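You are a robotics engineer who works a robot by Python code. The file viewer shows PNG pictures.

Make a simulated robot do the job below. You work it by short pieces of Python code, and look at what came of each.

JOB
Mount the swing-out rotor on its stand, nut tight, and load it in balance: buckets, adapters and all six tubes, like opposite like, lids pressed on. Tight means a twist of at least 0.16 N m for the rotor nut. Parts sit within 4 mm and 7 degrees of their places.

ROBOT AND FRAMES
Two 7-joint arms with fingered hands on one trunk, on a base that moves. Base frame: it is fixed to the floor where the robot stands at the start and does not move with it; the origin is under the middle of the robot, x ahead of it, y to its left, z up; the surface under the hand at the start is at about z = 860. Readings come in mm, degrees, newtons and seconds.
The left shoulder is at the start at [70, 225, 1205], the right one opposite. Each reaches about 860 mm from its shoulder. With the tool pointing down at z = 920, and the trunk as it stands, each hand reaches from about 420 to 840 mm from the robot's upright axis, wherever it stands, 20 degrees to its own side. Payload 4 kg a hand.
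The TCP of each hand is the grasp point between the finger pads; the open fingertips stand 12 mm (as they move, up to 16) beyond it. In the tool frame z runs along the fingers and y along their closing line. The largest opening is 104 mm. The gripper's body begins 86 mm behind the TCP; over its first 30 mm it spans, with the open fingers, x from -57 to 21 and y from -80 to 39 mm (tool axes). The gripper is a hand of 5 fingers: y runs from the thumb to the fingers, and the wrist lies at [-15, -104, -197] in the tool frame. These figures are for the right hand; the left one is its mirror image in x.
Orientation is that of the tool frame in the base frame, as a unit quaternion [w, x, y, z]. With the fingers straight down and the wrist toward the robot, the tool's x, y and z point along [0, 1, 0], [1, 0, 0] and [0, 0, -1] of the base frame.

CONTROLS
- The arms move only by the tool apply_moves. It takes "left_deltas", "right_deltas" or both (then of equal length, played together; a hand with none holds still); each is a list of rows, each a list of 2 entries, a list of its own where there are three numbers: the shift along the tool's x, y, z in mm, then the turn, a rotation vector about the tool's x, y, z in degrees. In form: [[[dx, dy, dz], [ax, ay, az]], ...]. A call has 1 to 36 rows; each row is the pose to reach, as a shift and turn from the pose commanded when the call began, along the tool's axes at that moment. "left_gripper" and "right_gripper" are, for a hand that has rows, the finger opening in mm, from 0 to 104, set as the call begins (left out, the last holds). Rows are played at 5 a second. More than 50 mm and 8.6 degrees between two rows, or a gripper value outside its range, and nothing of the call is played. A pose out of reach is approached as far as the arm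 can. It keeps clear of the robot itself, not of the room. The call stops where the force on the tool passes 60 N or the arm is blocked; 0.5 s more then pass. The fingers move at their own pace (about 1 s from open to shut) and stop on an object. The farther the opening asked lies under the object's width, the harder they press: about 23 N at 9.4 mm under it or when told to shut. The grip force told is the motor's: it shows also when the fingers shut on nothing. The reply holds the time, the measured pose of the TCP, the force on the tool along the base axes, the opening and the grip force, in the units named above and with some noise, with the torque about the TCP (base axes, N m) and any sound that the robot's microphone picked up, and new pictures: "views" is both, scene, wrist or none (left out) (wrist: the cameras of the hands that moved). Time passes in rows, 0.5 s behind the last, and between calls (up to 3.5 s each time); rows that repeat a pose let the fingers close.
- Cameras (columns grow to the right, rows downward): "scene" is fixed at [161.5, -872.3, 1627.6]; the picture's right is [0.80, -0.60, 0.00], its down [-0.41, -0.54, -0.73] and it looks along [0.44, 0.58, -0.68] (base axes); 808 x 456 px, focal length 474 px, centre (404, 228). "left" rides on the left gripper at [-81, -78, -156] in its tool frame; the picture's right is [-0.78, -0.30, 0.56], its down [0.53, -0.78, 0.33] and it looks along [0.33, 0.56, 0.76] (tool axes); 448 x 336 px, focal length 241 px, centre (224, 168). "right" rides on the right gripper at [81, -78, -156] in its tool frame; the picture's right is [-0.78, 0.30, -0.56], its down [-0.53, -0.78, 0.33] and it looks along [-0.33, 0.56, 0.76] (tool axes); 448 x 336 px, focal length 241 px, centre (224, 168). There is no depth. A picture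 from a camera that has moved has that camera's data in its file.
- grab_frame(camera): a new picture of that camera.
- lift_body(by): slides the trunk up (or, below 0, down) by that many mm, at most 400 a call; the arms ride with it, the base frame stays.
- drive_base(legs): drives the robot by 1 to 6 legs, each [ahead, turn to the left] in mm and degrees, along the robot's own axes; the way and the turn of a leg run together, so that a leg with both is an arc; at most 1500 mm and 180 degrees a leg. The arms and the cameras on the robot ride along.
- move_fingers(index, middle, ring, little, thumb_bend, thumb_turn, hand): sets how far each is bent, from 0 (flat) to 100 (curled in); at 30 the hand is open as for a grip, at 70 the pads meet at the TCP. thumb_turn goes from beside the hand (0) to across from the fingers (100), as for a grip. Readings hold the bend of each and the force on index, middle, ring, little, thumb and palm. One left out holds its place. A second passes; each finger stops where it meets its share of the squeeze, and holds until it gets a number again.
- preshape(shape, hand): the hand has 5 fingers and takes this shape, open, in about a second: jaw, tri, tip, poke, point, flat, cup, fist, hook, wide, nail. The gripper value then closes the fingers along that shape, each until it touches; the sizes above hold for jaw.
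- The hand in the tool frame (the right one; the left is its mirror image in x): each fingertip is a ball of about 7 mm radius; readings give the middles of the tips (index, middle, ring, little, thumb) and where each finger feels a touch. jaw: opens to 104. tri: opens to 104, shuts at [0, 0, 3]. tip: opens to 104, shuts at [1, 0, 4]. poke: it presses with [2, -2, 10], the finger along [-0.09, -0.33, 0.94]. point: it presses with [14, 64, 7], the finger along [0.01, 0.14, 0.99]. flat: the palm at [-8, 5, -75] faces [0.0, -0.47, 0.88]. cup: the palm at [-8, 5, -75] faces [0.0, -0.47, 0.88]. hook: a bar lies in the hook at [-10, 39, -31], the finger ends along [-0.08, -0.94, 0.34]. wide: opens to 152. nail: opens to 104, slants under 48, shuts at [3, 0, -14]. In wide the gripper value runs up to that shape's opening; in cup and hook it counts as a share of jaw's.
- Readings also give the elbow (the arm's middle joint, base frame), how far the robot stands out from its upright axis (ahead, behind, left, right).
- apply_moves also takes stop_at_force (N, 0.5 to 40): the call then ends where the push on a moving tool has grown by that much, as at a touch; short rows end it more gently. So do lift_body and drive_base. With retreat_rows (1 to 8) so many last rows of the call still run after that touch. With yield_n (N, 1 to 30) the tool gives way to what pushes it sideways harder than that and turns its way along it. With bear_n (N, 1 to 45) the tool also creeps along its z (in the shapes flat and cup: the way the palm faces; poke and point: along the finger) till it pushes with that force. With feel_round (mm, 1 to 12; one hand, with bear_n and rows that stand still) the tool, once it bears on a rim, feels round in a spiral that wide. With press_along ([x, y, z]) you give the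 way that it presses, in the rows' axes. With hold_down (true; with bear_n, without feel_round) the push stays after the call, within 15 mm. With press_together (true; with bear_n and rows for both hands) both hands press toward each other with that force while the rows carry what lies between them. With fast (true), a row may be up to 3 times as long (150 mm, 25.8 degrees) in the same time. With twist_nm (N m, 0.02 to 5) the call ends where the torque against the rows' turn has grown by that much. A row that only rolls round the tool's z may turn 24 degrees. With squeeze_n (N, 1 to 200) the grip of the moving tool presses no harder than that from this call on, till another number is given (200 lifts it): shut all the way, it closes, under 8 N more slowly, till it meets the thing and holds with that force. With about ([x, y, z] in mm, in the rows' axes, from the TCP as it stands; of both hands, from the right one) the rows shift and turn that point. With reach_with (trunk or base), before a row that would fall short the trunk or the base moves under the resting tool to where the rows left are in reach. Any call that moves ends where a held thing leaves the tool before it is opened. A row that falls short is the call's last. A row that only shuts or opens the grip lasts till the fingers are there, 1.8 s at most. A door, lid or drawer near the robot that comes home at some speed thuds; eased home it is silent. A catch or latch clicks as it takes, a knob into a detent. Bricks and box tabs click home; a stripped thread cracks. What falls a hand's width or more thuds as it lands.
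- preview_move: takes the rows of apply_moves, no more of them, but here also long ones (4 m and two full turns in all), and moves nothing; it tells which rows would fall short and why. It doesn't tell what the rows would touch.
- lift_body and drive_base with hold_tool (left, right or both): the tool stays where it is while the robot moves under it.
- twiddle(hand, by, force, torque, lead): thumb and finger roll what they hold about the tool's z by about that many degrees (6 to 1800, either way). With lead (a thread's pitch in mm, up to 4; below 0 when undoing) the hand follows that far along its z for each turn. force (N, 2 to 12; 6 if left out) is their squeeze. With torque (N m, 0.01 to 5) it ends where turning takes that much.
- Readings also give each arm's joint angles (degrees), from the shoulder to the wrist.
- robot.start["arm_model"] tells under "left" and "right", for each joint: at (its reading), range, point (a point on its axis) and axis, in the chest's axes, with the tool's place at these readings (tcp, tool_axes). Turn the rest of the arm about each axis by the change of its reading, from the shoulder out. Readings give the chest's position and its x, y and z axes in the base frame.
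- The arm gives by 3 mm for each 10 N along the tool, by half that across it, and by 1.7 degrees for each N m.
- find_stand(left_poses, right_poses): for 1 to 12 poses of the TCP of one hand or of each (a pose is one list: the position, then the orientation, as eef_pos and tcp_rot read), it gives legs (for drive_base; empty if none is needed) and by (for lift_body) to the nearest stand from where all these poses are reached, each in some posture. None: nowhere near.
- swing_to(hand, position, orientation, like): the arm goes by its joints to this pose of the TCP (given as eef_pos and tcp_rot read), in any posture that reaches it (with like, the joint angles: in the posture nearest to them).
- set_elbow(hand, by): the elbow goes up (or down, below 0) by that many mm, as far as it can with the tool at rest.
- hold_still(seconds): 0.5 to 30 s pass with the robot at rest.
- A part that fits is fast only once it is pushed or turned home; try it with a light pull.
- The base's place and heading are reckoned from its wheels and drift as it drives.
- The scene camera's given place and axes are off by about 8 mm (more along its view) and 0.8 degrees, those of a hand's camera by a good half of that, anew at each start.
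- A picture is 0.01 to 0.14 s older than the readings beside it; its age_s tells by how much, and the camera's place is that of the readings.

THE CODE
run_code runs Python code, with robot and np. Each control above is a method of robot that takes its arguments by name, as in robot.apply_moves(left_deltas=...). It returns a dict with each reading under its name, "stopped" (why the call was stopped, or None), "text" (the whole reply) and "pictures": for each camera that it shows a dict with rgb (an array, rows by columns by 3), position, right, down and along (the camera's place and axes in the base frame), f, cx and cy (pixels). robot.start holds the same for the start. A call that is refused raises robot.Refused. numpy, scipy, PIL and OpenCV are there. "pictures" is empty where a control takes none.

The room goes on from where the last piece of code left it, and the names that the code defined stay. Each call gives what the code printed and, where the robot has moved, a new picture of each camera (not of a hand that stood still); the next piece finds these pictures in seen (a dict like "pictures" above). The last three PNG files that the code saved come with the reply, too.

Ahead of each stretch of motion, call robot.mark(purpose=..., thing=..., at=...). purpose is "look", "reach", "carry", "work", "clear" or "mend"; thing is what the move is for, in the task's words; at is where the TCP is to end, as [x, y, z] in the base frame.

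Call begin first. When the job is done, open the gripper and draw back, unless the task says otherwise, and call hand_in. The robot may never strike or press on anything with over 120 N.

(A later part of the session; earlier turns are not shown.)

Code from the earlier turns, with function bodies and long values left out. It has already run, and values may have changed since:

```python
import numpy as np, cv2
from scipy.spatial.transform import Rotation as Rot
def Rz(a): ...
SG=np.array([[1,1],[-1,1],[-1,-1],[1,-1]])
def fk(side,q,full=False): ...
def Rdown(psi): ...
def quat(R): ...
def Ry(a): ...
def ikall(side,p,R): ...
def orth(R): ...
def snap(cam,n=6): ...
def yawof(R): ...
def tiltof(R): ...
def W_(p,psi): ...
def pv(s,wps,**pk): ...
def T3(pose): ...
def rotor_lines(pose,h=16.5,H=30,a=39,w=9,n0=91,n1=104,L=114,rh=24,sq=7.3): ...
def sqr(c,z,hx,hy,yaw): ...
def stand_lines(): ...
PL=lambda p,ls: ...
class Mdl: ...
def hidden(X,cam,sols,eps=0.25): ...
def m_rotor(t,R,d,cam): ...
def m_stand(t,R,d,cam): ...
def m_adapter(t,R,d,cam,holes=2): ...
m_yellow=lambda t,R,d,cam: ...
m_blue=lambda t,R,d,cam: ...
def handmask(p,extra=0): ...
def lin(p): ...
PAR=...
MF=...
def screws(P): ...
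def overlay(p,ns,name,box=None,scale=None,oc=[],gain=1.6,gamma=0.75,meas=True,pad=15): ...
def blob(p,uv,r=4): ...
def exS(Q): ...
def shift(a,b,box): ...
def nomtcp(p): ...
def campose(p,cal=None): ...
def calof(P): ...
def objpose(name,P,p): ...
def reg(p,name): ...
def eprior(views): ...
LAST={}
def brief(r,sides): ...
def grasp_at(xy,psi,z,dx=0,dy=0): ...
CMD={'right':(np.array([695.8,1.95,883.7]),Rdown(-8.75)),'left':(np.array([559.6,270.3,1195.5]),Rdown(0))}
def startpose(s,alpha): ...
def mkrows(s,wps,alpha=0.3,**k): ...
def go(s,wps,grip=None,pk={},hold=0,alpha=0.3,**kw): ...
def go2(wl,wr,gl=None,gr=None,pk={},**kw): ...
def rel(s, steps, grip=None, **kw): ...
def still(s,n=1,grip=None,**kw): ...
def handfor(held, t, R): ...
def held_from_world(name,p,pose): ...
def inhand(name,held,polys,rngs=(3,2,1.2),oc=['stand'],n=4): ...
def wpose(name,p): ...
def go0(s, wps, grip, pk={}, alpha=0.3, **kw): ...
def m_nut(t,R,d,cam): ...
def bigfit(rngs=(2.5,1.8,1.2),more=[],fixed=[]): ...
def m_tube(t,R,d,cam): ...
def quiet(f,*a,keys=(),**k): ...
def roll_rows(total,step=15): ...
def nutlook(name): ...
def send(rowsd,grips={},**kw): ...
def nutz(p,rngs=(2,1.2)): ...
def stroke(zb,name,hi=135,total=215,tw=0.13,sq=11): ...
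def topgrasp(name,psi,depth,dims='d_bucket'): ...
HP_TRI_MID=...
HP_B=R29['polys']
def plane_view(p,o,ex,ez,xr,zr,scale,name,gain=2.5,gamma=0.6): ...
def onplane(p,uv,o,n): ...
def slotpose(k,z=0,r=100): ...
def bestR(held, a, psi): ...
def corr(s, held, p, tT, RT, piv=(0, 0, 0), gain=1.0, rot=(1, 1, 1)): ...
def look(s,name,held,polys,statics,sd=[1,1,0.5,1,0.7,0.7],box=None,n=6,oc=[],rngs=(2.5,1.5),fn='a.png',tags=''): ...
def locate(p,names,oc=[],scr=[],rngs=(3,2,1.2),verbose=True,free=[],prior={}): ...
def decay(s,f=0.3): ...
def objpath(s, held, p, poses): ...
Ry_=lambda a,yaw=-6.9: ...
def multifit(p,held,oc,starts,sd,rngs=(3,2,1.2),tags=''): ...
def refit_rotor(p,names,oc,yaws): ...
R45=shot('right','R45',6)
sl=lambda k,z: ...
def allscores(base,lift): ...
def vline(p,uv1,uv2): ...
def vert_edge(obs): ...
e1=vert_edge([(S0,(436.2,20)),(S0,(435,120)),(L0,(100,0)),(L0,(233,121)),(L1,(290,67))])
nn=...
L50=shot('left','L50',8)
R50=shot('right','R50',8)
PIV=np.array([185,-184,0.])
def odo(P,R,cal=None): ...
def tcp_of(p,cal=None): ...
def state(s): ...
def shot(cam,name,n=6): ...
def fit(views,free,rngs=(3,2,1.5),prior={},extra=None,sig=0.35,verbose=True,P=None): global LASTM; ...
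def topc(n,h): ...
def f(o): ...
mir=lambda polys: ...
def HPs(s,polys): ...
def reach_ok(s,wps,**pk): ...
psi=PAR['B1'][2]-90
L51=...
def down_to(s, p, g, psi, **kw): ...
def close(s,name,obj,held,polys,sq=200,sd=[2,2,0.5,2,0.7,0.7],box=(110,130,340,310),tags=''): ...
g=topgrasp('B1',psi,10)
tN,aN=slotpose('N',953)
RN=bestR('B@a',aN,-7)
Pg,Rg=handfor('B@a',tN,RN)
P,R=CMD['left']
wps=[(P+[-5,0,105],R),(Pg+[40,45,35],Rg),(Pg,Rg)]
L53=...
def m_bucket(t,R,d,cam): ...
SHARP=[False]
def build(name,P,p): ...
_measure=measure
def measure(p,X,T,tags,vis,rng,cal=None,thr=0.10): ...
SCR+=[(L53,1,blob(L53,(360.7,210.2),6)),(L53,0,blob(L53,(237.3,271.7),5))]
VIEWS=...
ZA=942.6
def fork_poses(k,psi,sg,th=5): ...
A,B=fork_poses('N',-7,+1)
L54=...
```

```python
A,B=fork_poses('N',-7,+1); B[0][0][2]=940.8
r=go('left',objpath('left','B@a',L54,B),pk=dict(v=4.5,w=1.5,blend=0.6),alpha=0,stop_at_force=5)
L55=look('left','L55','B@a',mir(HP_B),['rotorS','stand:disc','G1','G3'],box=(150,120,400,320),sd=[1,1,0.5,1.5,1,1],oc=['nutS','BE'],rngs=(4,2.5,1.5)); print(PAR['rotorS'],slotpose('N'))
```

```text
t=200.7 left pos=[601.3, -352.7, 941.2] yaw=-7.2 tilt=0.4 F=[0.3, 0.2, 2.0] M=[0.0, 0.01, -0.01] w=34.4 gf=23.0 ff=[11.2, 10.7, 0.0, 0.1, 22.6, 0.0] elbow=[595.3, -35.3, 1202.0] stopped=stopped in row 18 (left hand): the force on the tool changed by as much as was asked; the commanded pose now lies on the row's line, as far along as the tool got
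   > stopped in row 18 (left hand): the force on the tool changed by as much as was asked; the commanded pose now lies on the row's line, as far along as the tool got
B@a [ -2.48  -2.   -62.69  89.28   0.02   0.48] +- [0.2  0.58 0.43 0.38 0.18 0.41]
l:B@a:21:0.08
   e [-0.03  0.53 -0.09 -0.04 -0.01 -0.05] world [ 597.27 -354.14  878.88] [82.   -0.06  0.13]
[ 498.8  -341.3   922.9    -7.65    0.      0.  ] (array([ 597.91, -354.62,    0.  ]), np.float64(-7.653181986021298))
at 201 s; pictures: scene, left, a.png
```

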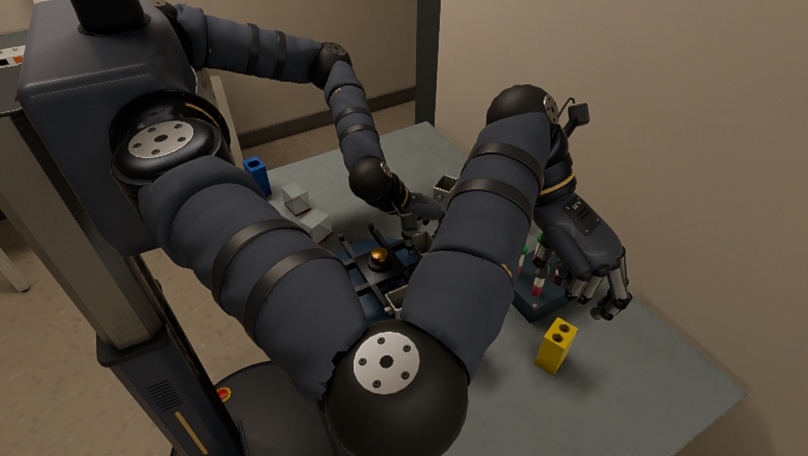

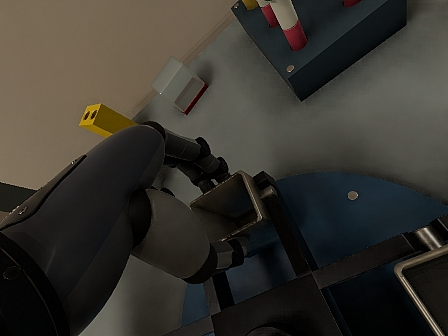

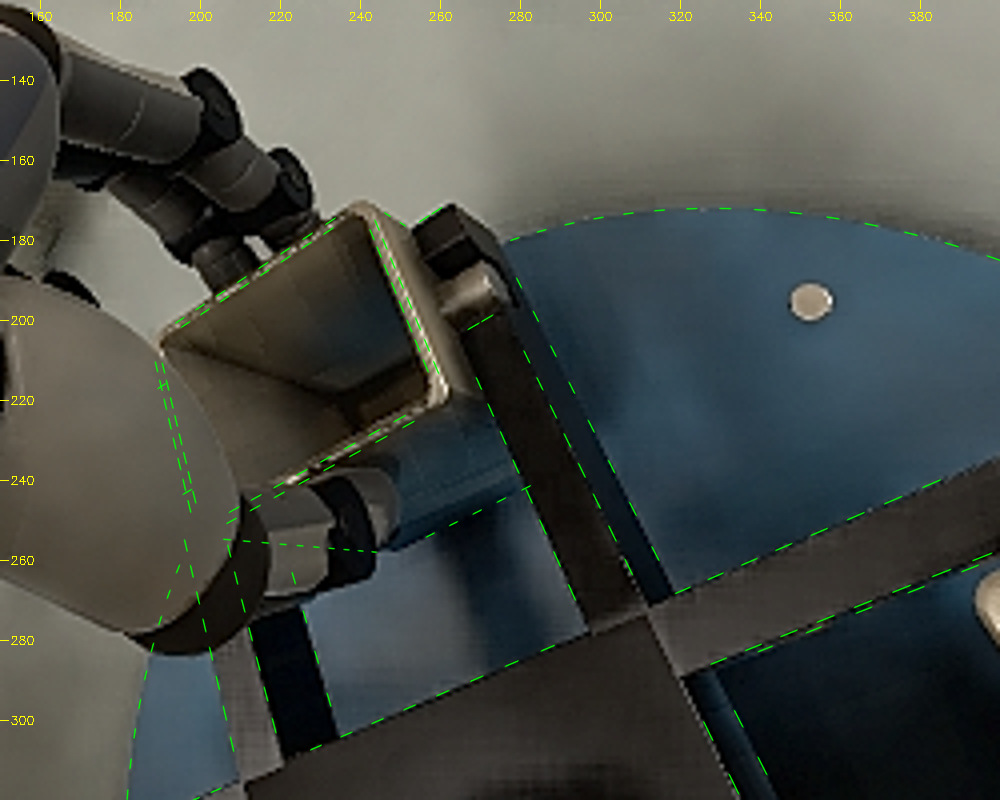

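```python
P,R=CMD['left']
robot.mark(purpose='clear',thing='bucket',at=[640,-320,1015])
r=go0('left',[(P+[0,0,48],yawof(R)),([640,-320,1015],-22)],64,alpha=0,pk=dict(v=36))
L56=shot('left','L56',6);L56['polys']=mir(HP_TRI_MID)
PAR['BN']=np.array([597.7,-354.4,877.5,82.4,0,0.])
locate(L56,['rotorS','stand:disc','G1','G3'],['nutS','BE','BN'])
fit([(L56,['BN'],['rotorS'])],['BN'],prior={'BN':(None,np.array([2,2,2,2,2,1.]))},rngs=(3,2,1.2))
overlay(L56,['BN','rotorS'],'b.png',box=(150,150,448,336),scale=4,oc=['nutS'])
psi=PAR['B2'][2]-90; g=topgrasp('B2',psi,10); print(g,psi)
wps=[(g+[-25,-18,80],psi+6),(g+[0,0,48],psi),(g,psi)]
if reach_ok('left',wps):
    robot.mark(purpose='reach',thing='bucket',at=[float(v) for v in g])
    r=go('left',wps,pk=dict(v=30,blend=25))
    e=state('left')[0]-g; print(e)
    L57=shot('left','L57',4); L57['polys']=mir(HP_TRI_MID)
    if np.linalg.norm(e)<5: L58=close('left','L58','B2','B@a',HP_B)
```

```text
t=204.0 left pos=[642.6, -318.5, 1012.4] yaw=-21.8 tilt=0.3 F=[-0.2, 0.7, 0.5] M=[0.02, 0.05, -0.03] w=64.7 gf=0.0 ff=[0.1, 0.0, 0.1, 0.1, 0.1, 0.1] elbow=[618.3, 36.0, 1261.4] stopped=None
   measured-commanded [ 0.77  0.31 -1.88] [ 0.15 -0.18  0.23]
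e_L56 [-0.04  0.71 -0.41 -0.07  0.02 -0.05] +- [0.12 0.11 0.18 0.06 0.08 0.02]
rotorS [ 498.8  -341.3   922.9    -7.68    0.      0.  ] +- [0.07]
l:rotorS:91:0.24 l:stand:25:0.21 l:G1:70:0.17 l:G3:31:0.08
BN [ 598.   -354.5   877.71   81.96    0.11    0.35] +- [0.16 0.19 0.34 0.21 0.13 0.17]
l:BN:82:0.21
[ 773.49 -218.93  926.43] -64.90865184193562
left hand would fall short: row 7, 8, 9 (row 7: joint 7 at its end (1 is at the shoulder); short by 8.0 mm and 1.0 degrees; another posture of the arm reaches the last pose; with reach_with the robot looks for a place from which the rows are in reach)
at 204 s; pictures: scene, left, b.png
```

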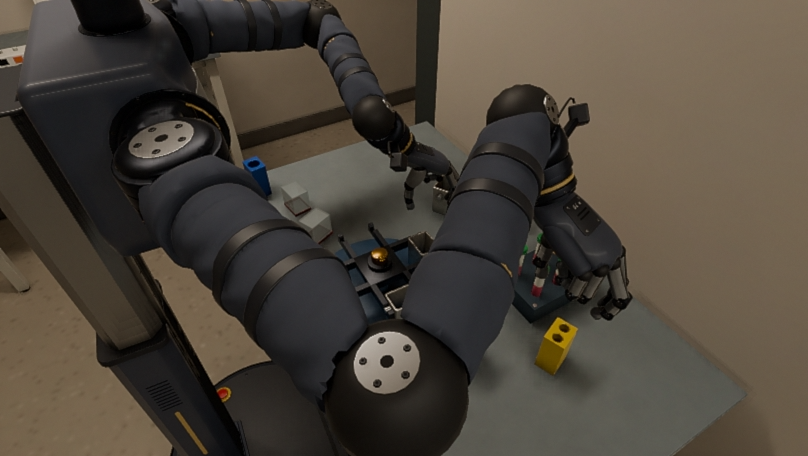

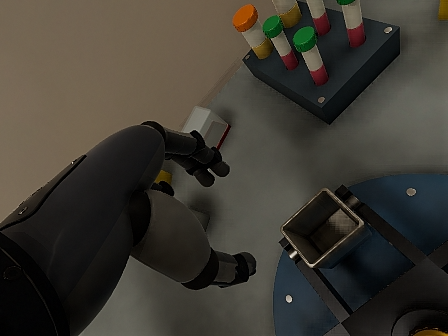

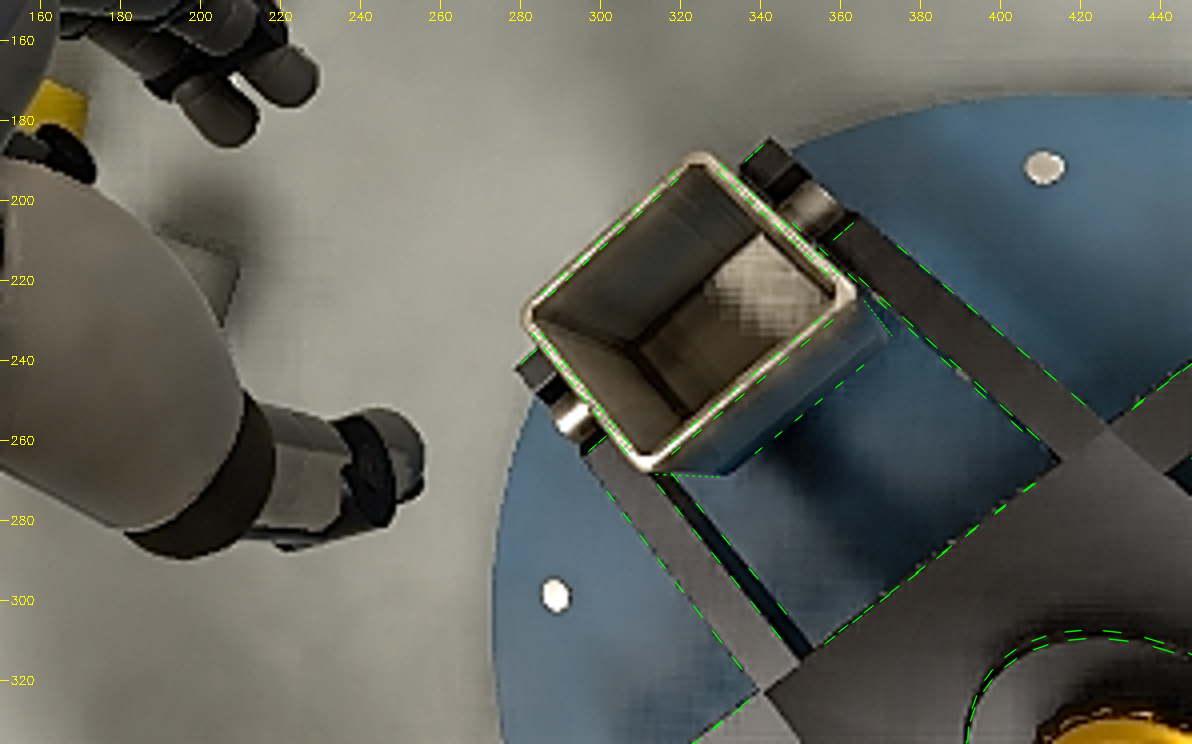

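```python
r=LAST['r']; print(r['left_joint angles'],r['right_joint angles'],r['chest position'],r.get("left joints allow a turn about the tool's z of"))
def sols(side,pw,psi,R=None):
    r=LAST['r']; ch=np.array(r['chest position']); Rb=np.array(r['chest axes']).T
    p=Rb.T@(np.array(pw,float)-ch); Rr=Rb.T@(Rdown(psi) if R is None else R)
    o,d=ikall(side,p,Rr)
    if o is None: return None
    q,el,mar,cl=o; return q,el@Rb.T+ch,mar,cl
for n,pw,psi in [('now',[642,-318,1012],-21.8),('B2',[773,-219,927],-65),('W',sl('W',945),-97),('Y1',[899,-212,945],-46),('U2',[435,108,945],-89),('U2n',[435,108,945],1),('S',sl('S',965),-97),('N',sl('N',965),-7),('D1',[483,-2,905],-87),('D2',[472,-122,905],-73)]:
    q,el,mar,cl=sols('left',pw,psi); s=np.minimum(np.minimum(mar,cl),(el[:,2]-1060)/2)
    for br in (1,-1):
        k=np.where(np.sign(q[:,5])==br)[0]; i=k[np.argmax(s[k])]; print(n,br,round(s[i]),q[i].round(),el[i].round())
```

```text
[79.7, 14.1, -100.3, 108.8, -141.3, 80.1, -88.9] [94.9, 76.8, -86.4, 119.2, 59.6, -109.5, 104.2] [185.5, -183.4, 1323.3] [60.0, -290.0]
now 1 30 [  96.    9. -117.  109. -133.   67.  -75.] [ 622.    3. 1349.]
now -1 36 [  85.   13. -106.  109.   41.  -76.   95.] [ 622.   26. 1289.]
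B2 1 13 [  40.   22.  -45.   81. -126.   63.  159.] [ 520.   97. 1094.]
B2 -1 55 [ 66.  32. -88.  81.  75. -39.  -6.] [ 581.  135. 1204.]
W 1 19 [  90.   27. -128.  121. -132.   24. -151.] [ 612.  111. 1310.]
W -1 56 [ 57.  37. -90. 121.  58. -49.  -3.] [ 550.  169. 1172.]
Y1 1 16 [  49.    4.  -23.   52. -146.   63.  156.] [ 553.   -2. 1122.]
Y1 -1 42 [ 71.  19. -87.  52.  81. -39.  -4.] [ 605.   64. 1221.]
U2 1 41 [ 39. 106. -94. 131. -59.  26.  85.] [ 303.  352. 1379.]
U2 -1 41 [ 39. 106. -94. 131. 121. -26. -95.] [ 303.  352. 1379.]
Traceback (most recent call last):
  File "code87", line 10, in <module>
    q,el,mar,cl=sols('left',pw,psi); s=np.minimum(np.minimum(mar,cl),(el[:,2]-1060)/2)
    ^^^^^^^^^^^
TypeError: cannot unpack non-iterable NoneType object
at 204 s; pictures: none, as the robot has not moved
```

```python
def fkw(side,q):
    r=LAST['r']; ch=np.array(r['chest position']); Rb=np.array(r['chest axes']).T
    P,Q,pts,axs=fk(side,q,True); return Rb@P+ch,Rb@Q,pts@Rb.T+ch
HANDPTS=np.array([[x,y,z] for x in (-24,58) for y in (-68,60) for z in (-120,11)]+[[-81,-78,-156]])
q0=np.array(LAST['r']['left_joint angles'])
for pw,psi in [([745,-235,1060],-60),([700,-240,1070],-65)]:
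    q,el,mar,cl=sols('left',pw,psi); s=np.minimum(np.minimum(mar,cl),(el[:,2]-1060)/2); k=np.where(q[:,5]<0)[0]; q1=q[k[np.argmax(s[k])]]; print(q1.round())
    for t in np.linspace(0,1,9):
        P,Q,pts=fkw('left',q0+(q1-q0)*t); H=P+HANDPTS@Q.T
        print(P.round(),'zmin',H[:,2].min().round(),'wall',(((e1[0]-H[:,:2])@nn).min()).round(),'ymin',H[:,1].min().round())
```

```text
[ 78.  36. -86.  98.  71. -53.  16.]
[ 641. -319. 1013.] zmin 1002.0 wall 250.0 ymin -366.0
[ 559. -348. 1012.] zmin 955.0 wall 291.0 ymin -387.0
[ 513. -390. 1071.] zmin 993.0 wall 322.0 ymin -422.0
[ 535. -427. 1154.] zmin 1074.0 wall 286.0 ymin -457.0
[ 618. -437. 1214.] zmin 1112.0 wall 263.0 ymin -472.0
[ 721. -410. 1221.] zmin 1147.0 wall 178.0 ymin -466.0
[ 793. -354. 1174.] zmin 1143.0 wall 119.0 ymin -416.0
[ 801. -289. 1106.] zmin 1069.0 wall 105.0 ymin -353.0
[ 745. -235. 1060.] zmin 1049.0 wall 147.0 ymin -299.0
[ 78.  37. -85. 107.  70. -54.  17.]
[ 641. -319. 1013.] zmin 1002.0 wall 250.0 ymin -366.0
[ 553. -348. 1014.] zmin 956.0 wall 297.0 ymin -387.0
[ 500. -387. 1076.] zmin 998.0 wall 334.0 ymin -421.0
[ 515. -422. 1162.] zmin 1080.0 wall 302.0 ymin -453.0
[ 591. -433. 1224.] zmin 1120.0 wall 283.0 ymin -469.0
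[ 688. -411. 1231.] zmin 1154.0 wall 209.0 ymin -463.0
[ 755. -360. 1184.] zmin 1151.0 wall 153.0 ymin -422.0
[ 759. -297. 1116.] zmin 1079.0 wall 149.0 ymin -361.0
[ 700. -240. 1070.] zmin 1059.0 wall 193.0 ymin -304.0
at 204 s; pictures: none, as the robot has not moved
```

```python
import inspect
r=robot.hold_still(seconds=0.5) if False else LAST['r']
print(r['left_joints'] if 'left_joints' in r else [k for k in r if 'left' in k])
print(r['chest position'])
print({k:v for k,v in robot.start['arm_model']['left'].items()} if isinstance(robot.start['arm_model']['left'],dict) else robot.start['arm_model']['left'])
```

```text
['left_eef_pos', 'left_tcp_rot', 'left_wrist_force', 'left_moment', 'left_gripper_width', 'left_gripper_force', 'left_shape', 'left_bend', 'left_finger forces', 'left_fingertips', 'left_joint angles', 'left_elbow', "left joints allow a turn about the tool's z of", 'trunk travel left (down, up)']
[185.5, -183.4, 1323.3]
{'at': [104.26, 22.53, -74.18, 87.07, -111.33, 95.19, -119.37], 'range': [[-66.0, 170.0], [-23.0, 147.0], [-147.0, 147.0], [2.0, 144.0], [-164.0, 164.0], [-115.0, 115.0], [-172.0, 172.0]], 'point': [[69.8, 155.1, 0.1], [69.8, 225.1, 0.1], [158.4, 263.1, 22.6], [371.0, 333.8, 82.3], [421.9, 256.3, 122.8], [492.6, 73.3, 200.0], [525.7, 73.3, 156.1]], 'axis': [[0.0, -1.0, 0.0001], [-0.2464, 0.0001, 0.9692], [-0.8952, -0.3832, -0.2276], [0.3383, -0.2519, -0.9067], [-0.3355, 0.8679, -0.3663], [0.6959, 0.4904, 0.5246], [-0.602, 0.0001, 0.7985]], 'slides': [False, False, False, False, False, False, False], 'tcp': [597.1, 58.3, 2.8], 'tool_axes': [[0.0, 1.0, -0.0001], [1.0, 0.0, 0.0002], [0.0002, -0.0001, -1.0]]}
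at 204 s; pictures: none, as the robot has not moved
```

```python
q0=np.array(LAST['r']['left_joint angles']); print(q0)
def nearest(side,p,psi,like,minmar=8,R=None):
    o=sols(side,p,psi,R)
    if o is None: return None
    q,el,mar,cl=o; ok=(mar>minmar)&(cl>0)
    if not ok.any(): return None
    d=np.linalg.norm(q-like,axis=1)+1e4*~ok; i=d.argmin(); return q[i],mar[i],el[i]
def trace(side,qa,qb,n=21):
    out=[]
    for t in np.linspace(0,1,n):
        P,Q,pts=fkw(side,qa+(qb-qa)*t); out.append((P,tiltof(Q),pts[5]))
    return out
for st,ps0 in [((660,-290,1100),-30),((700,-260,1110),-40),((740,-230,1110),-45),((700,-260,1140),-40)]:
    a=nearest('left',st,ps0,q0,3)
    for en in [(773,-219,1040),(760,-222,1080)]:
        b=nearest('left',en,-64.9,np.array([70,34,-87,90,73,-45,3]))
        if a is None or b is None: print(st,en,None); continue
        tr=trace('left',a[0],b[0]); Ps=np.array([x[0] for x in tr])
        print(st,en,a[0].round(),a[1].round(),b[0].round(),'zmin',Ps[:,2].min().round(),'at',Ps[Ps[:,2].argmin()].round(),'box',Ps.min(0).round(),Ps.max(0).round(),'tilt',max(x[1] for x in tr).round())
```

```text
[  79.7   14.1 -100.3  108.8 -141.3   80.1  -88.9]
(660, -290, 1100) (773, -219, 1040) [  86.   23.  -91.  115. -130.   78. -105.] 34.0 [ 77.  36. -87.  90.  80. -49.  -0.] zmin 1040.0 at [ 773. -219. 1040.] box [ 540. -413. 1040.] [ 848. -219. 1279.] tilt 119.0
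(660, -290, 1100) (760, -222, 1080) [  86.   23.  -91.  115. -130.   78. -105.] 34.0 [ 77.  36. -80.  95.  78. -56.   3.] zmin 1080.0 at [ 760. -222. 1080.] box [ 537. -413. 1080.] [ 844. -222. 1316.] tilt 123.0
(700, -260, 1110) (773, -219, 1040) [  90.   31.  -93.  111. -121.   64. -122.] 43.0 [ 77.  36. -87.  90.  80. -49.  -0.] zmin 1040.0 at [ 773. -219. 1040.] box [ 604. -386. 1040.] [ 866. -219. 1291.] tilt 121.0
(700, -260, 1110) (760, -222, 1080) [  90.   31.  -93.  111. -121.   64. -122.] 43.0 [ 77.  36. -80.  95.  78. -56.   3.] zmin 1080.0 at [ 760. -222. 1080.] box [ 601. -387. 1080.] [ 863. -222. 1326.] tilt 126.0
(740, -230, 1110) (773, -219, 1040) [  88.   36.  -90.  105. -115.   59. -139.] 33.0 [ 77.  36. -87.  90.  80. -49.  -0.] zmin 1040.0 at [ 773. -219. 1040.] box [ 658. -360. 1040.] [ 885. -219. 1296.] tilt 123.0
(740, -230, 1110) (760, -222, 1080) [  88.   36.  -90.  105. -115.   59. -139.] 33.0 [ 77.  36. -80.  95.  78. -56.   3.] zmin 1080.0 at [ 760. -222. 1080.] box [ 656. -362. 1080.] [ 882. -222. 1331.] tilt 128.0
(700, -260, 1140) (773, -219, 1040) [  90.   31.  -87.  111. -119.   69. -126.] 45.0 [ 77.  36. -87.  90.  80. -49.  -0.] zmin 1040.0 at [ 773. -219. 1040.] box [ 597. -385. 1040.] [ 867. -219. 1316.] tilt 124.0
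(700, -260, 1140) (760, -222, 1080) [  90.   31.  -87.  111. -119.   69. -126.] 45.0 [ 77.  36. -80.  95.  78. -56.   3.] zmin 1080.0 at [ 760. -222. 1080.] box [ 594. -385. 1080.] [ 862. -222. 1351.] tilt 128.0
at 204 s; pictures: none, as the robot has not moved
```

```python
W=slotpose('W')[0];S_=slotpose('S')[0];N_=slotpose('N')[0];E_=slotpose('E')[0]
def branches(side,p,psi,R=None):
    o=sols(side,p,psi,R)
    if o is None: return 'far'
    q,el,mar,cl=o; out=[]
    for nm,m in (('q6<0',q[:,5]<0),('q6>0',q[:,5]>0)):
        m=m&(cl>0)
        if m.any():
            i=np.where(m,mar,-99).argmax(); out.append(f"{nm} mar {mar[i]:.0f} {q[i].round()}")
    return ' | '.join(out)
for nm,p,psi in [('B2',(773,-219,926),-64.9),('W',(*W[:2],1030),-97),('W',(*W[:2],940),-97),('Y1',(899,-211,946),-46.3),('Y1',(899,-211,1060),-46.3),('W',(*W[:2],1070),-97),('U2',(435,108,946),-89),('U2',(435,108,1060),-89),('S',(*S_[:2],1070),-97),('S',(*S_[:2],965),-97),('D2',(472,-122,910),-73),('D1',(483,-2,910),-87),('D1',(483,-2,1030),-87)]:
    print(nm,p,psi,branches('left',p,psi))
print(LAST['r']['right_joint angles'])
for nm,p,psi in [('Y2',(653,-659,946),-76.4),('E',(*E_[:2],1070),-97),('E',(*E_[:2],965),-97),('E',(*E_[:2],965),83),('U1',(534,-561,946),-66.6),('N',(*N_[:2],1070),-7),('N',(*N_[:2],965),-7),('G',(750,-530,976),-7),('G',(750,-530,976),83),('G',(750,-530,976),-97),('W',(*W[:2],1000),83),('W',(*W[:2],1000),-97),('S',(*S_[:2],1000),83),('S',(*S_[:2],1000),40),('D3',(860,-355,910),12.7),('D4',(371,-546,910),77),('D4',(371,-546,910),-103)]:
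    print(nm,np.round(p),psi,branches('right',p,psi))
```

```text
B2 (773, -219, 926) -64.9 q6<0 mar 55 [ 65.  32. -88.  81.  74. -39.  -6.] | q6>0 mar 23 [  31.    9.  -23.   81. -141.   75.  147.]
W (np.float64(512.155900887794), np.float64(-242.19591374985882), 1030) -97 q6<0 mar 59 [ 68.  38. -88. 129.  68. -55.   4.] | q6>0 mar 18 [ 108.   27. -129.  129. -118.   21. -151.]
W (np.float64(512.155900887794), np.float64(-242.19591374985882), 940) -97 q6<0 mar 60 [ 51.  37. -85. 121.  57. -53.  -6.] | q6>0 mar 27 [  10.   16.  -37.  121. -136.   88.  145.]
Y1 (899, -211, 946) -46.3 q6<0 mar 43 [ 71.  20. -88.  52.  81. -39.  -5.] | q6>0 mar 16 [  49.    4.  -23.   52. -146.   63.  156.]
Y1 (899, -211, 1060) -46.3 q6<0 mar 47 [ 84.  24. -92.  62.  86. -47.   2.] | q6>0 mar 12 [  55.    4.  -18.   62. -149.   79.  160.]
W (np.float64(512.155900887794), np.float64(-242.19591374985882), 1070) -97 q6<0 mar 58 [ 74.  38. -86. 131.  74. -57.   6.] | q6>0 mar 15 [ 118.   25. -132.  131. -106.   16. -155.]
U2 (435, 108, 946) -89 q6<0 mar 41 [ 39. 106. -94. 131. 121. -26. -95.] | q6>0 mar 41 [ 39. 106. -94. 131. -59.  26.  85.]
U2 (435, 108, 1060) -89 q6<0 mar 25 [ 108.    2.  116.  141. -104.  -89.  146.] | q6>0 mar 28 [116.   6. 119. 141.  73.  80. -31.]
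S (np.float64(399.69591374985885), np.float64(-327.944099112206), 1070) -97 q6<0 mar 35 [ 73.  12. -90. 133.  54. -67.  35.] | q6>0 mar 34 [  86.   11. -100.  133. -125.   56. -135.]
S (np.float64(399.69591374985885), np.float64(-327.944099112206), 965) -97 q6<0 mar 39 [ 47.  16. -90. 126.  38. -68.  18.] | q6>0 mar 22 [  65.   14. -105.  126. -142.   56. -145.]
D2 (472, -122, 910) -73 q6<0 mar 67 [ 21.  60. -71. 137.  28. -48.  15.] | q6>0 mar 20 [ -22.   26.  -18.  137. -144.   75.  149.]
D1 (483, -2, 910) -87 q6<0 mar 65 [ 13.  82. -61. 131.  75. -29. -40.] | q6>0 mar 39 [ -27.   67.  -12.  131. -106.   47.  132.]
D1 (483, -2, 1030) -87 far
[94.9, 76.8, -86.4, 119.2, 59.6, -109.5, 104.2]
Y2 [ 653 -659  946] -76.4 q6<0 mar 34 [  81.   54. -110.   95.   47.  -81.  122.] | q6>0 mar 31 [  81.   54. -110.   95. -133.   81.  -58.]
E [ 485. -440. 1070.] -97 q6<0 mar -0 [ 105.   31. -118.  134.   90. -103. -172.] | q6>0 mar 20 [ 114.   26. -127.  134.  -86.   94.    7.]
E [ 485. -440.  965.] -97 q6<0 mar 6 [ 102.   18. -138.  127.   81.  -84. -166.] | q6>0 mar 18 [  92.   27. -127.  127. -105.   97.   11.]
E [ 485. -440.  965.] 83 q6<0 mar 65 [ 48.  72. -75. 123.  95. -50. -54.] | q6>0 mar 47 [ 62.  72. -91. 123. -82.  46. 125.]
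U1 [ 534 -561  946] -66.6 q6<0 mar 24 [  81.   58. -119.  127.   36.  -91.  138.] | q6>0 mar 20 [  81.   58. -119.  127. -144.   91.  -42.]
N [ 598. -355. 1070.] -7 q6<0 mar 36 [  98.   39. -111.  134.   46.  -79.  101.] | q6>0 mar 30 [ 103.   37. -116.  134. -134.   75.  -76.]
N [ 598. -355.  965.] -7 q6<0 mar 37 [  75.   39. -109.  126.   26.  -78.   99.] | q6>0 mar 14 [  97.   27. -133.  126. -150.   68.  -60.]
G [ 750 -530  976] -7 q6<0 mar 61 [ 67.  50. -84.  93.  45. -54.  54.] | q6>0 mar 33 [  88.   47. -114.   93. -131.   43. -113.]
G [ 750 -530  976] 83 q6<0 mar 42 [ 73.  36. -85.  49. 121. -73. -89.] | q6>0 mar 45 [ 78.  36. -97.  49. -49.  70.  88.]
G [ 750 -530  976] -97 q6<0 mar 25 [  89.   21. -118.   68.   74.  -90.  139.] | q6>0 mar 25 [  89.   21. -118.   68. -106.   90.  -41.]
W [ 512. -242. 1000.] 83 q6<0 mar 58 [ 65.  38. -89. 125.  70. -53.  -8.] | q6>0 mar 21 [  21.   19.  -40.  125. -125.   94.  151.]
W [ 512. -242. 1000.] -97 q6<0 mar 9 [  88.   -5. -111.  104.   94. -106. -163.] | q6>0 mar 15 [  95.   -8. -117.  104.  -81.   98.   17.]
S [ 400. -328. 1000.] 83 far
S [ 400. -328. 1000.] 40 far
D3 [ 860 -355  910] 12.7 q6<0 mar 38 [ 68.  15. -91.  54.  58. -39.  30.] | q6>0 mar 31 [  79.   12. -116.   54. -108.   28. -141.]
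D4 [ 371 -546  910] 77 q6<0 mar 48 [ 48.  94. -98. 121. 116. -34. -91.] | q6>0 mar 52 [ -7.  95. -45. 121. -59.  30.  85.]
D4 [ 371 -546  910] -103 q6<0 mar 7 [ -27.   -0.   -1.  137.  -40. -108.   81.] | q6>0 mar 14 [  73.   57. -130.  137. -135.  101.    8.]
at 204 s; pictures: none, as the robot has not moved
```

```python
s='left'
gB2=topgrasp('B2',-64.9,10); print(gB2)
robot.mark(purpose='reach',thing='bucket',at=[float(x) for x in gB2])
go(s,[((660,-300,1075),-27),((700,-260,1095),-40)])
hov=gB2+[0,0,75]
try:
    r=robot.swing_to(hand='left',position=[float(x) for x in hov],orientation=[float(x) for x in quat(Rdown(-64.9))],like=[72,35,-87,87,78,-45,-2])
    brief(r,['left']); CMD['left']=state('left'); print(r['left_joint angles'],r['chest position'],CMD['left'][0])
except robot.Refused as e: print('refused',e)
```

```text
[ 773.49 -218.93  926.43]
t=205.6 left pos=[700.7, -258.7, 1094.5] yaw=-40.2 tilt=0.5 F=[-0.2, 0.3, -0.2] M=[0.03, 0.0, 0.01] w=64.7 gf=0.0 ff=[0.0, 0.1, 0.1, 0.1, 0.0, 0.0] elbow=[610.1, 130.7, 1315.1] stopped=None
   measured-commanded [-0.85  0.28 -0.06] [ 0.34  0.03 -0.19]
t=210.7 left pos=[772.2, -217.4, 1000.5] yaw=-64.9 tilt=0.3 F=[-0.4, -0.7, 0.2] M=[-0.04, -0.01, -0.01] w=64.7 gf=0.0 ff=[0.0, 0.0, 0.0, 0.0, 0.0, 0.0] elbow=[586.4, 148.9, 1234.0] stopped=None
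[71.3, 34.6, -84.7, 88.2, 75.7, -47.2, -1.9] [186.5, -182.2, 1324.0] [ 770.12 -219.62 1000.89]
at 211 s; pictures: scene, left
```

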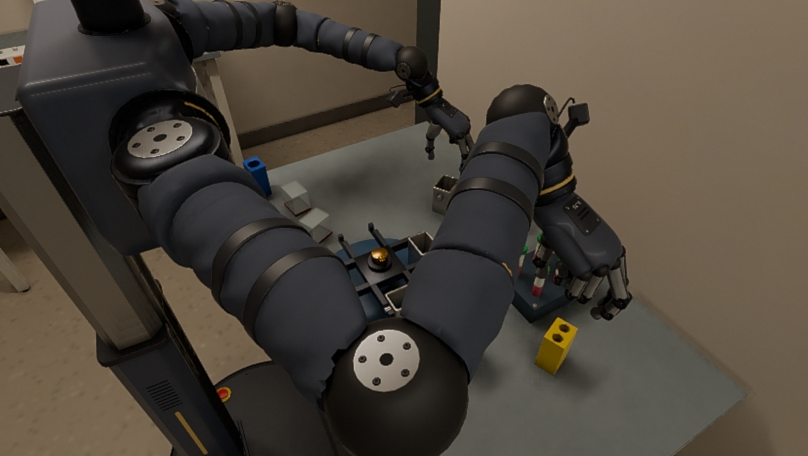

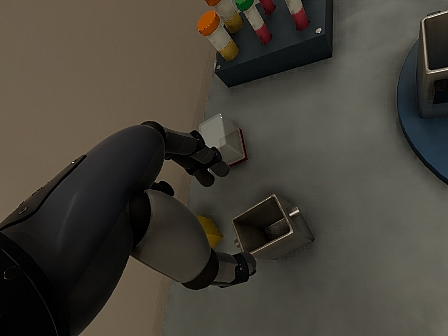

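```python
print(PAR['e_odo'],PIV)
p=shot('left','b2a',6); p['polys']=HPs('left',HP_B)
locate(p,['B2'],verbose=True)
print(tcp_of(p)[0],CMD['left'][0])
overlay(p,['B2'],'a.png',box=(190,150,350,300),scale=6)
pB2=p
```

```text
[-2.1  -0.23 -0.05] [ 185. -184.    0.]
e_b2a [ 1.07 -0.06  0.34  0.04 -0.05 -0.  ] +- [0.28 0.19 0.52 0.09 0.09 0.1 ]
l:B2:65:0.11
[ 771.19 -219.69 1001.23] [ 770.12 -219.62 1000.89]
at 211 s; pictures: a.png
```

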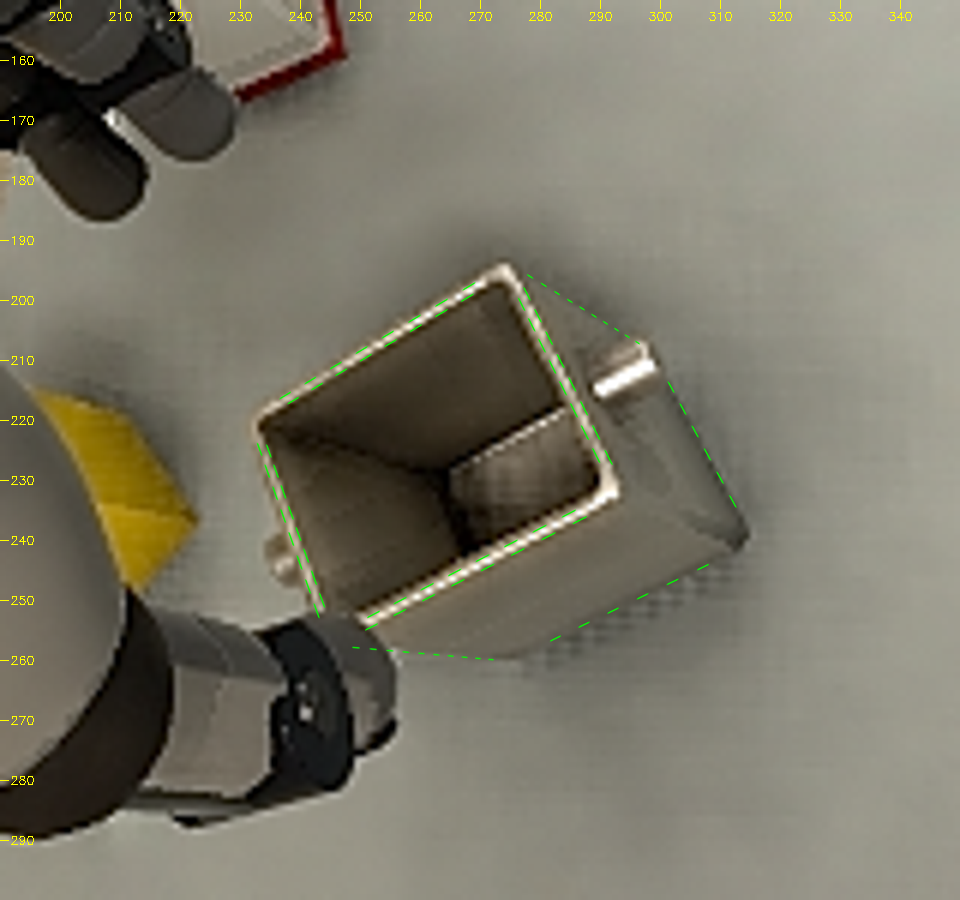

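```python
s='left'
down_to(s,pB2,gB2,-64.9,stop_at_force=8)
pc=close(s,'b2c','B2','B@a',HP_B)
```

```text
t=214.5 left pos=[776.0, -218.4, 927.5] yaw=-65.2 tilt=0.3 F=[-0.5, -0.7, 0.0] M=[-0.02, 0.01, 0.0] w=64.7 gf=0.1 ff=[0.1, 0.0, 0.0, 0.1, 0.0, 0.0] elbow=[578.7, 134.7, 1200.1] stopped=None
   measured-commanded [ 0.46 -1.2   1.28] [-0.29  0.17 -0.25]
t=216.6 left pos=[776.3, -218.3, 927.4] yaw=-65.0 tilt=0.3 F=[-0.3, -0.1, 0.1] M=[-0.01, -0.03, 0.03] w=35.5 gf=23.2 ff=[10.8, 10.4, 0.1, 0.1, 21.2, 0.0] elbow=[578.7, 134.7, 1200.1] stopped=None
   measured-commanded [ 0.74 -1.06  1.2 ] [-0.33  0.12 -0.18]
[[-9.0, 20.3, 2.5], [9.1, 19.5, 3.7], None, None, [0.1, -23.7, 2.9]] [[-9.0, 25.0, 3.6], [9.0, 25.2, 3.9], [25.3, -7.1, -61.9], [35.9, -7.4, -68.4], [0.2, -28.0, 3.1]]
[ -1.21   0.71 -65.41  90.17   0.25  -0.25]
B@a [ -1.49   0.24 -66.    91.24   0.27  -0.35] +- [0.22 0.17 0.43 0.39 0.17 0.13]
l:B@a:35:0.26
at 217 s; pictures: scene, left, a.png
```

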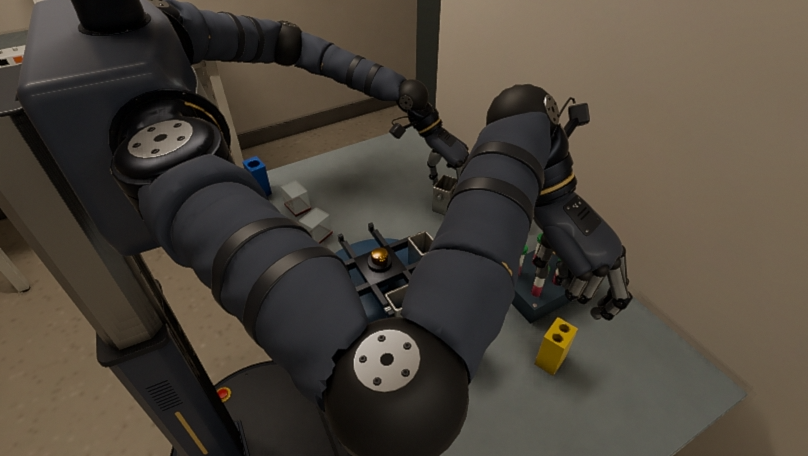

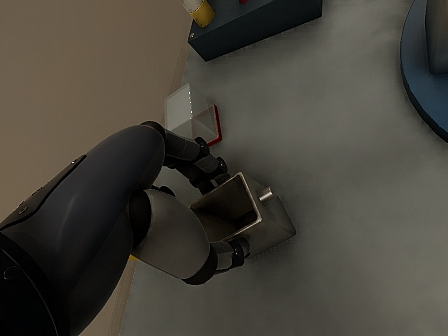

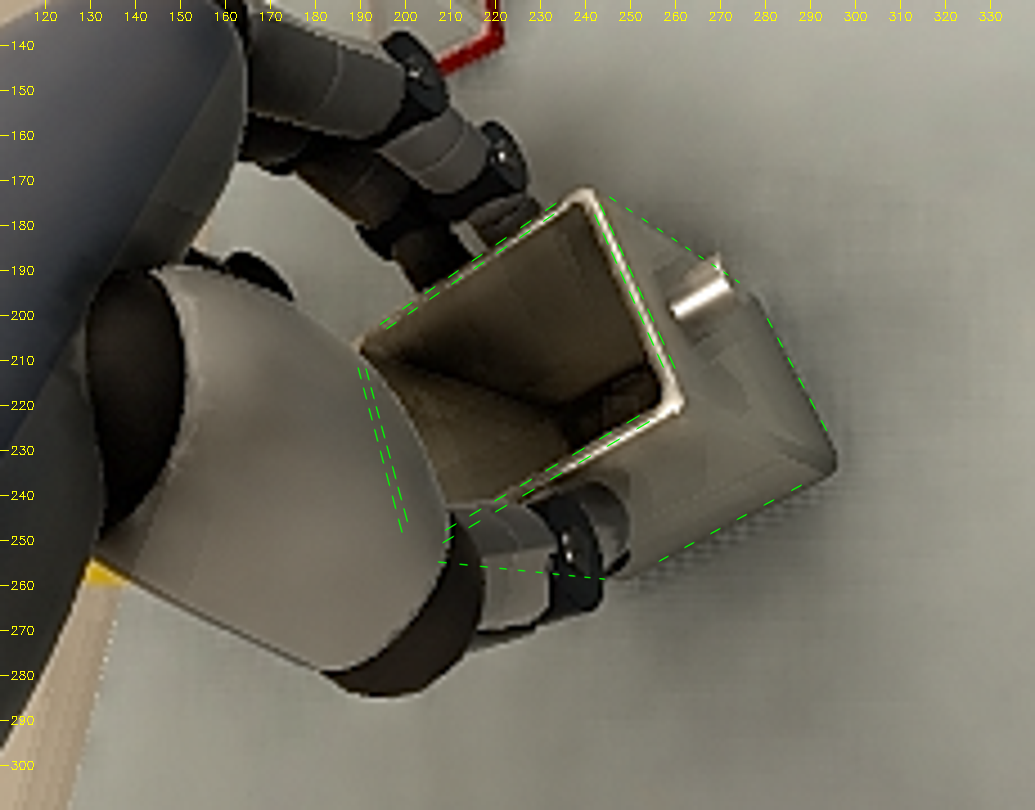

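```python
s='left'; print(ZA)
t,a=slotpose('W'); R=bestR('B@a',a,-97); sg=1 if R[0,0]<0 else -1; print(a,R[:,0],sg)
A,B=fork_poses('W',-97,sg)
hv=handfor('B@a',A[0][0]+[0,0,10],A[0][1])
P,Rc=CMD[s]
wps=[(P+[0,0,60],Rc),(P+[-40,0,112],Rdown(-70)),(hv[0]+[25,0,14],hv[1]),hv]
robot.mark(purpose='carry',thing='bucket',at=[float(x) for x in handfor('B@a',*B[-1])[0]])
if reach_ok(s,wps):
    go(s,wps)
    pw=look(s,'b2w','B@a',HPs(s,HP_B),['rotorS','BN','BS'],box=(130,40,430,320))
    print(PAR['rotorS'])
```

```text
942.6
82.32469739188014 [ 0.99 -0.13  0.  ] -1
t=219.3 left pos=[509.1, -242.4, 1024.8] yaw=-98.6 tilt=4.5 F=[0.9, 0.1, -2.1] M=[-0.02, -0.01, -0.04] w=35.4 gf=23.0 ff=[10.7, 10.3, 0.0, 0.0, 21.1, 0.1] elbow=[576.2, 168.0, 1220.8] stopped=None
   measured-commanded [-1.38 -0.06  1.22] [-0.24  0.24  0.19]
B@a [ -2.57  -0.45 -65.88  90.36   0.99   0.85] +- [0.18 0.17 0.42 0.33 0.16 0.14]
l:B@a:36:0.09
   e [-0.67 -0.16  0.94  0.05  0.07  0.18] world [ 510.29 -241.59  959.23] [-8.06  0.66 -3.56]
[ 498.8  -341.3   922.9    -7.22    0.      0.  ]
at 219 s; pictures: scene, left, a.png
```

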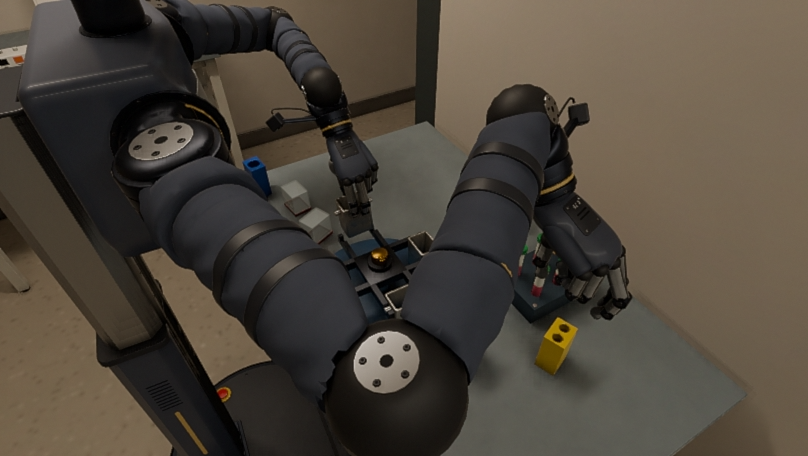

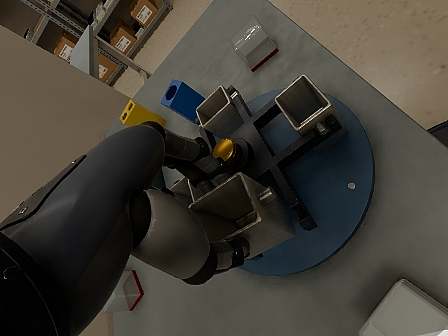

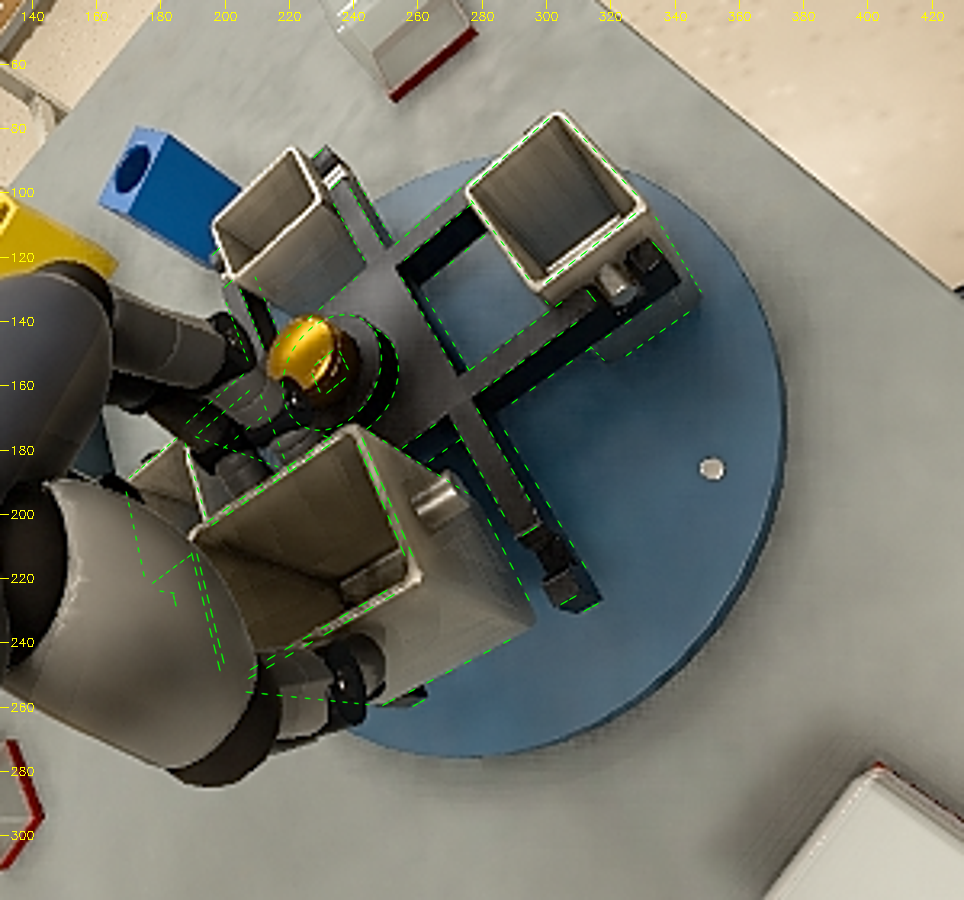

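```python
s='left'
A,B=fork_poses('W',-97,sg)
go(s,objpath(s,'B@a',pw,A),pk=dict(v=5,w=2,blend=2),alpha=0,stop_at_force=4)
pw2=look(s,'b2w2','B@a',HPs(s,HP_B),['rotorS','BN','BS'],box=(170,130,350,290))
print(PAR['rotorS'],'target',A[-1][0])
```

```text
t=220.8 left pos=[511.5, -241.8, 1006.5] yaw=-98.3 tilt=5.7 F=[0.5, -0.6, -1.4] M=[0.02, -0.03, 0.0] w=35.4 gf=22.6 ff=[10.7, 10.3, 0.0, 0.1, 21.0, 0.0] elbow=[569.5, 174.1, 1212.7] stopped=None
   measured-commanded [ 0.49 -0.05  1.12] [-0.26  0.48 -0.3 ]
B@a [ -2.63  -0.66 -65.82  90.54   1.     0.93] +- [0.18 0.16 0.42 0.35 0.16 0.13]
l:B@a:36:0.15
   e [0.06 0.41 0.44 0.09 0.07 0.21] world [ 514.77 -241.59  941.71] [-7.51 -0.01 -4.67]
[ 498.8  -341.3   922.9    -7.29    0.      0.  ] target [ 512.66 -242.26  942.3 ]
at 221 s; pictures: scene, left, a.png
```

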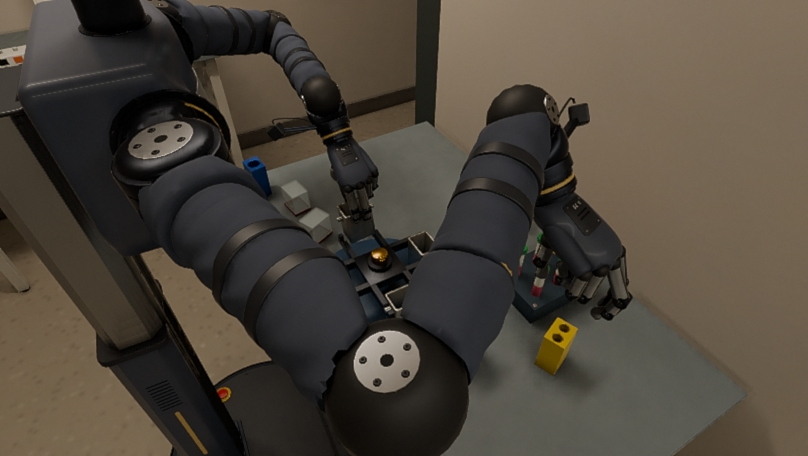

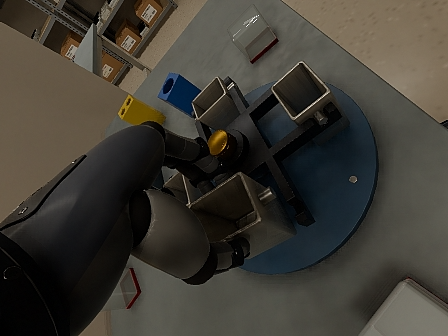

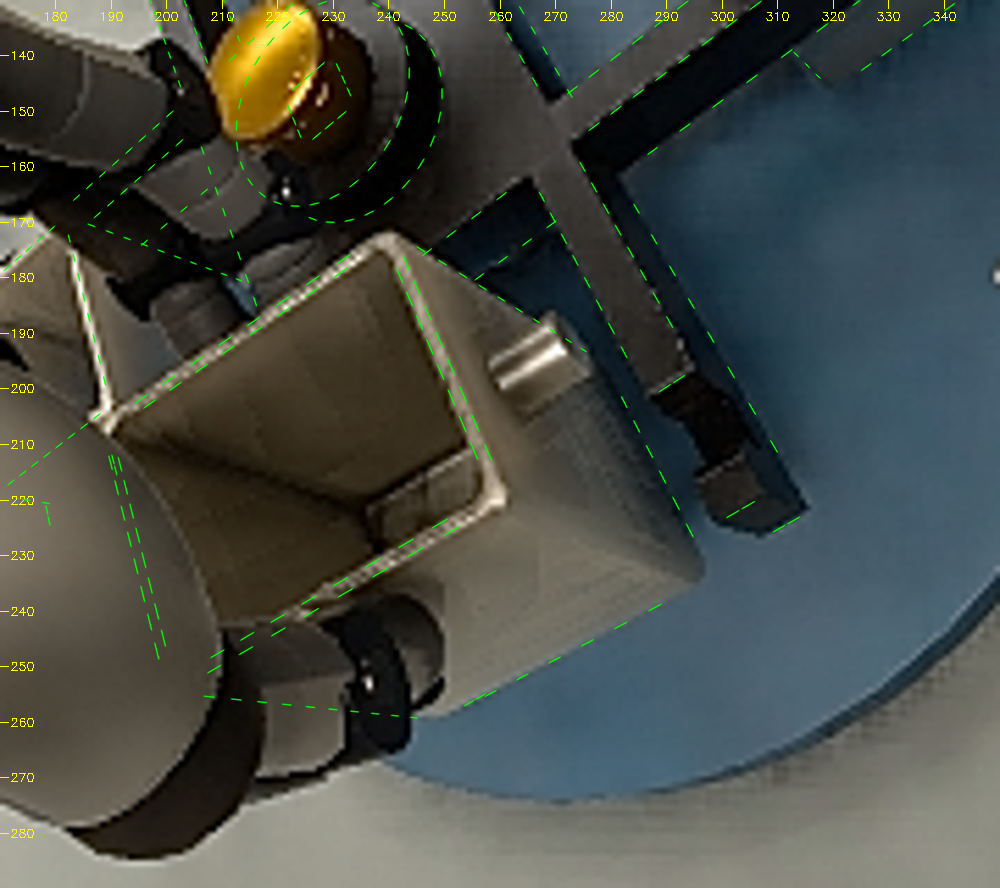

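```python
s='left'
A,B=fork_poses('W',-97,sg)
r=go(s,objpath(s,'B@a',pw2,B),pk=dict(v=4.5,w=1.5,blend=0.6),alpha=0,stop_at_force=5)
pw3=look(s,'b2w3','B@a',HPs(s,HP_B),['rotorS','BN','BS'],box=(170,100,370,290))
print(PAR['rotorS'],slotpose('W'))
```

```text
t=225.2 left pos=[511.4, -244.5, 941.4] yaw=-97.6 tilt=1.7 F=[0.6, 0.4, 1.0] M=[-0.01, 0.06, 0.03] w=34.8 gf=23.1 ff=[11.3, 10.3, 0.0, 0.0, 21.8, 0.1] elbow=[558.4, 165.9, 1186.3] stopped=stopped in row 19 (left hand): the force on the tool changed by as much as was asked; the commanded pose now lies on the row's line, as far along as the tool got
   > stopped in row 19 (left hand): the force on the tool changed by as much as was asked; the commanded pose now lies on the row's line, as far along as the tool got
B@a [ -2.49  -1.79 -65.78  90.27   0.92   1.95] +- [0.26 0.19 0.42 0.37 0.2  0.14]
l:B@a:28:0.09
   e [0.16 0.52 1.12 0.09 0.07 0.03] world [ 510.02 -242.72  877.53] [-7.34 -0.    0.55]
[ 498.8  -341.3   922.9    -7.23    0.      0.  ] (array([ 511.38, -242.09,    0.  ]), np.float64(82.77104582872985))
at 225 s; pictures: scene, left, a.png
```

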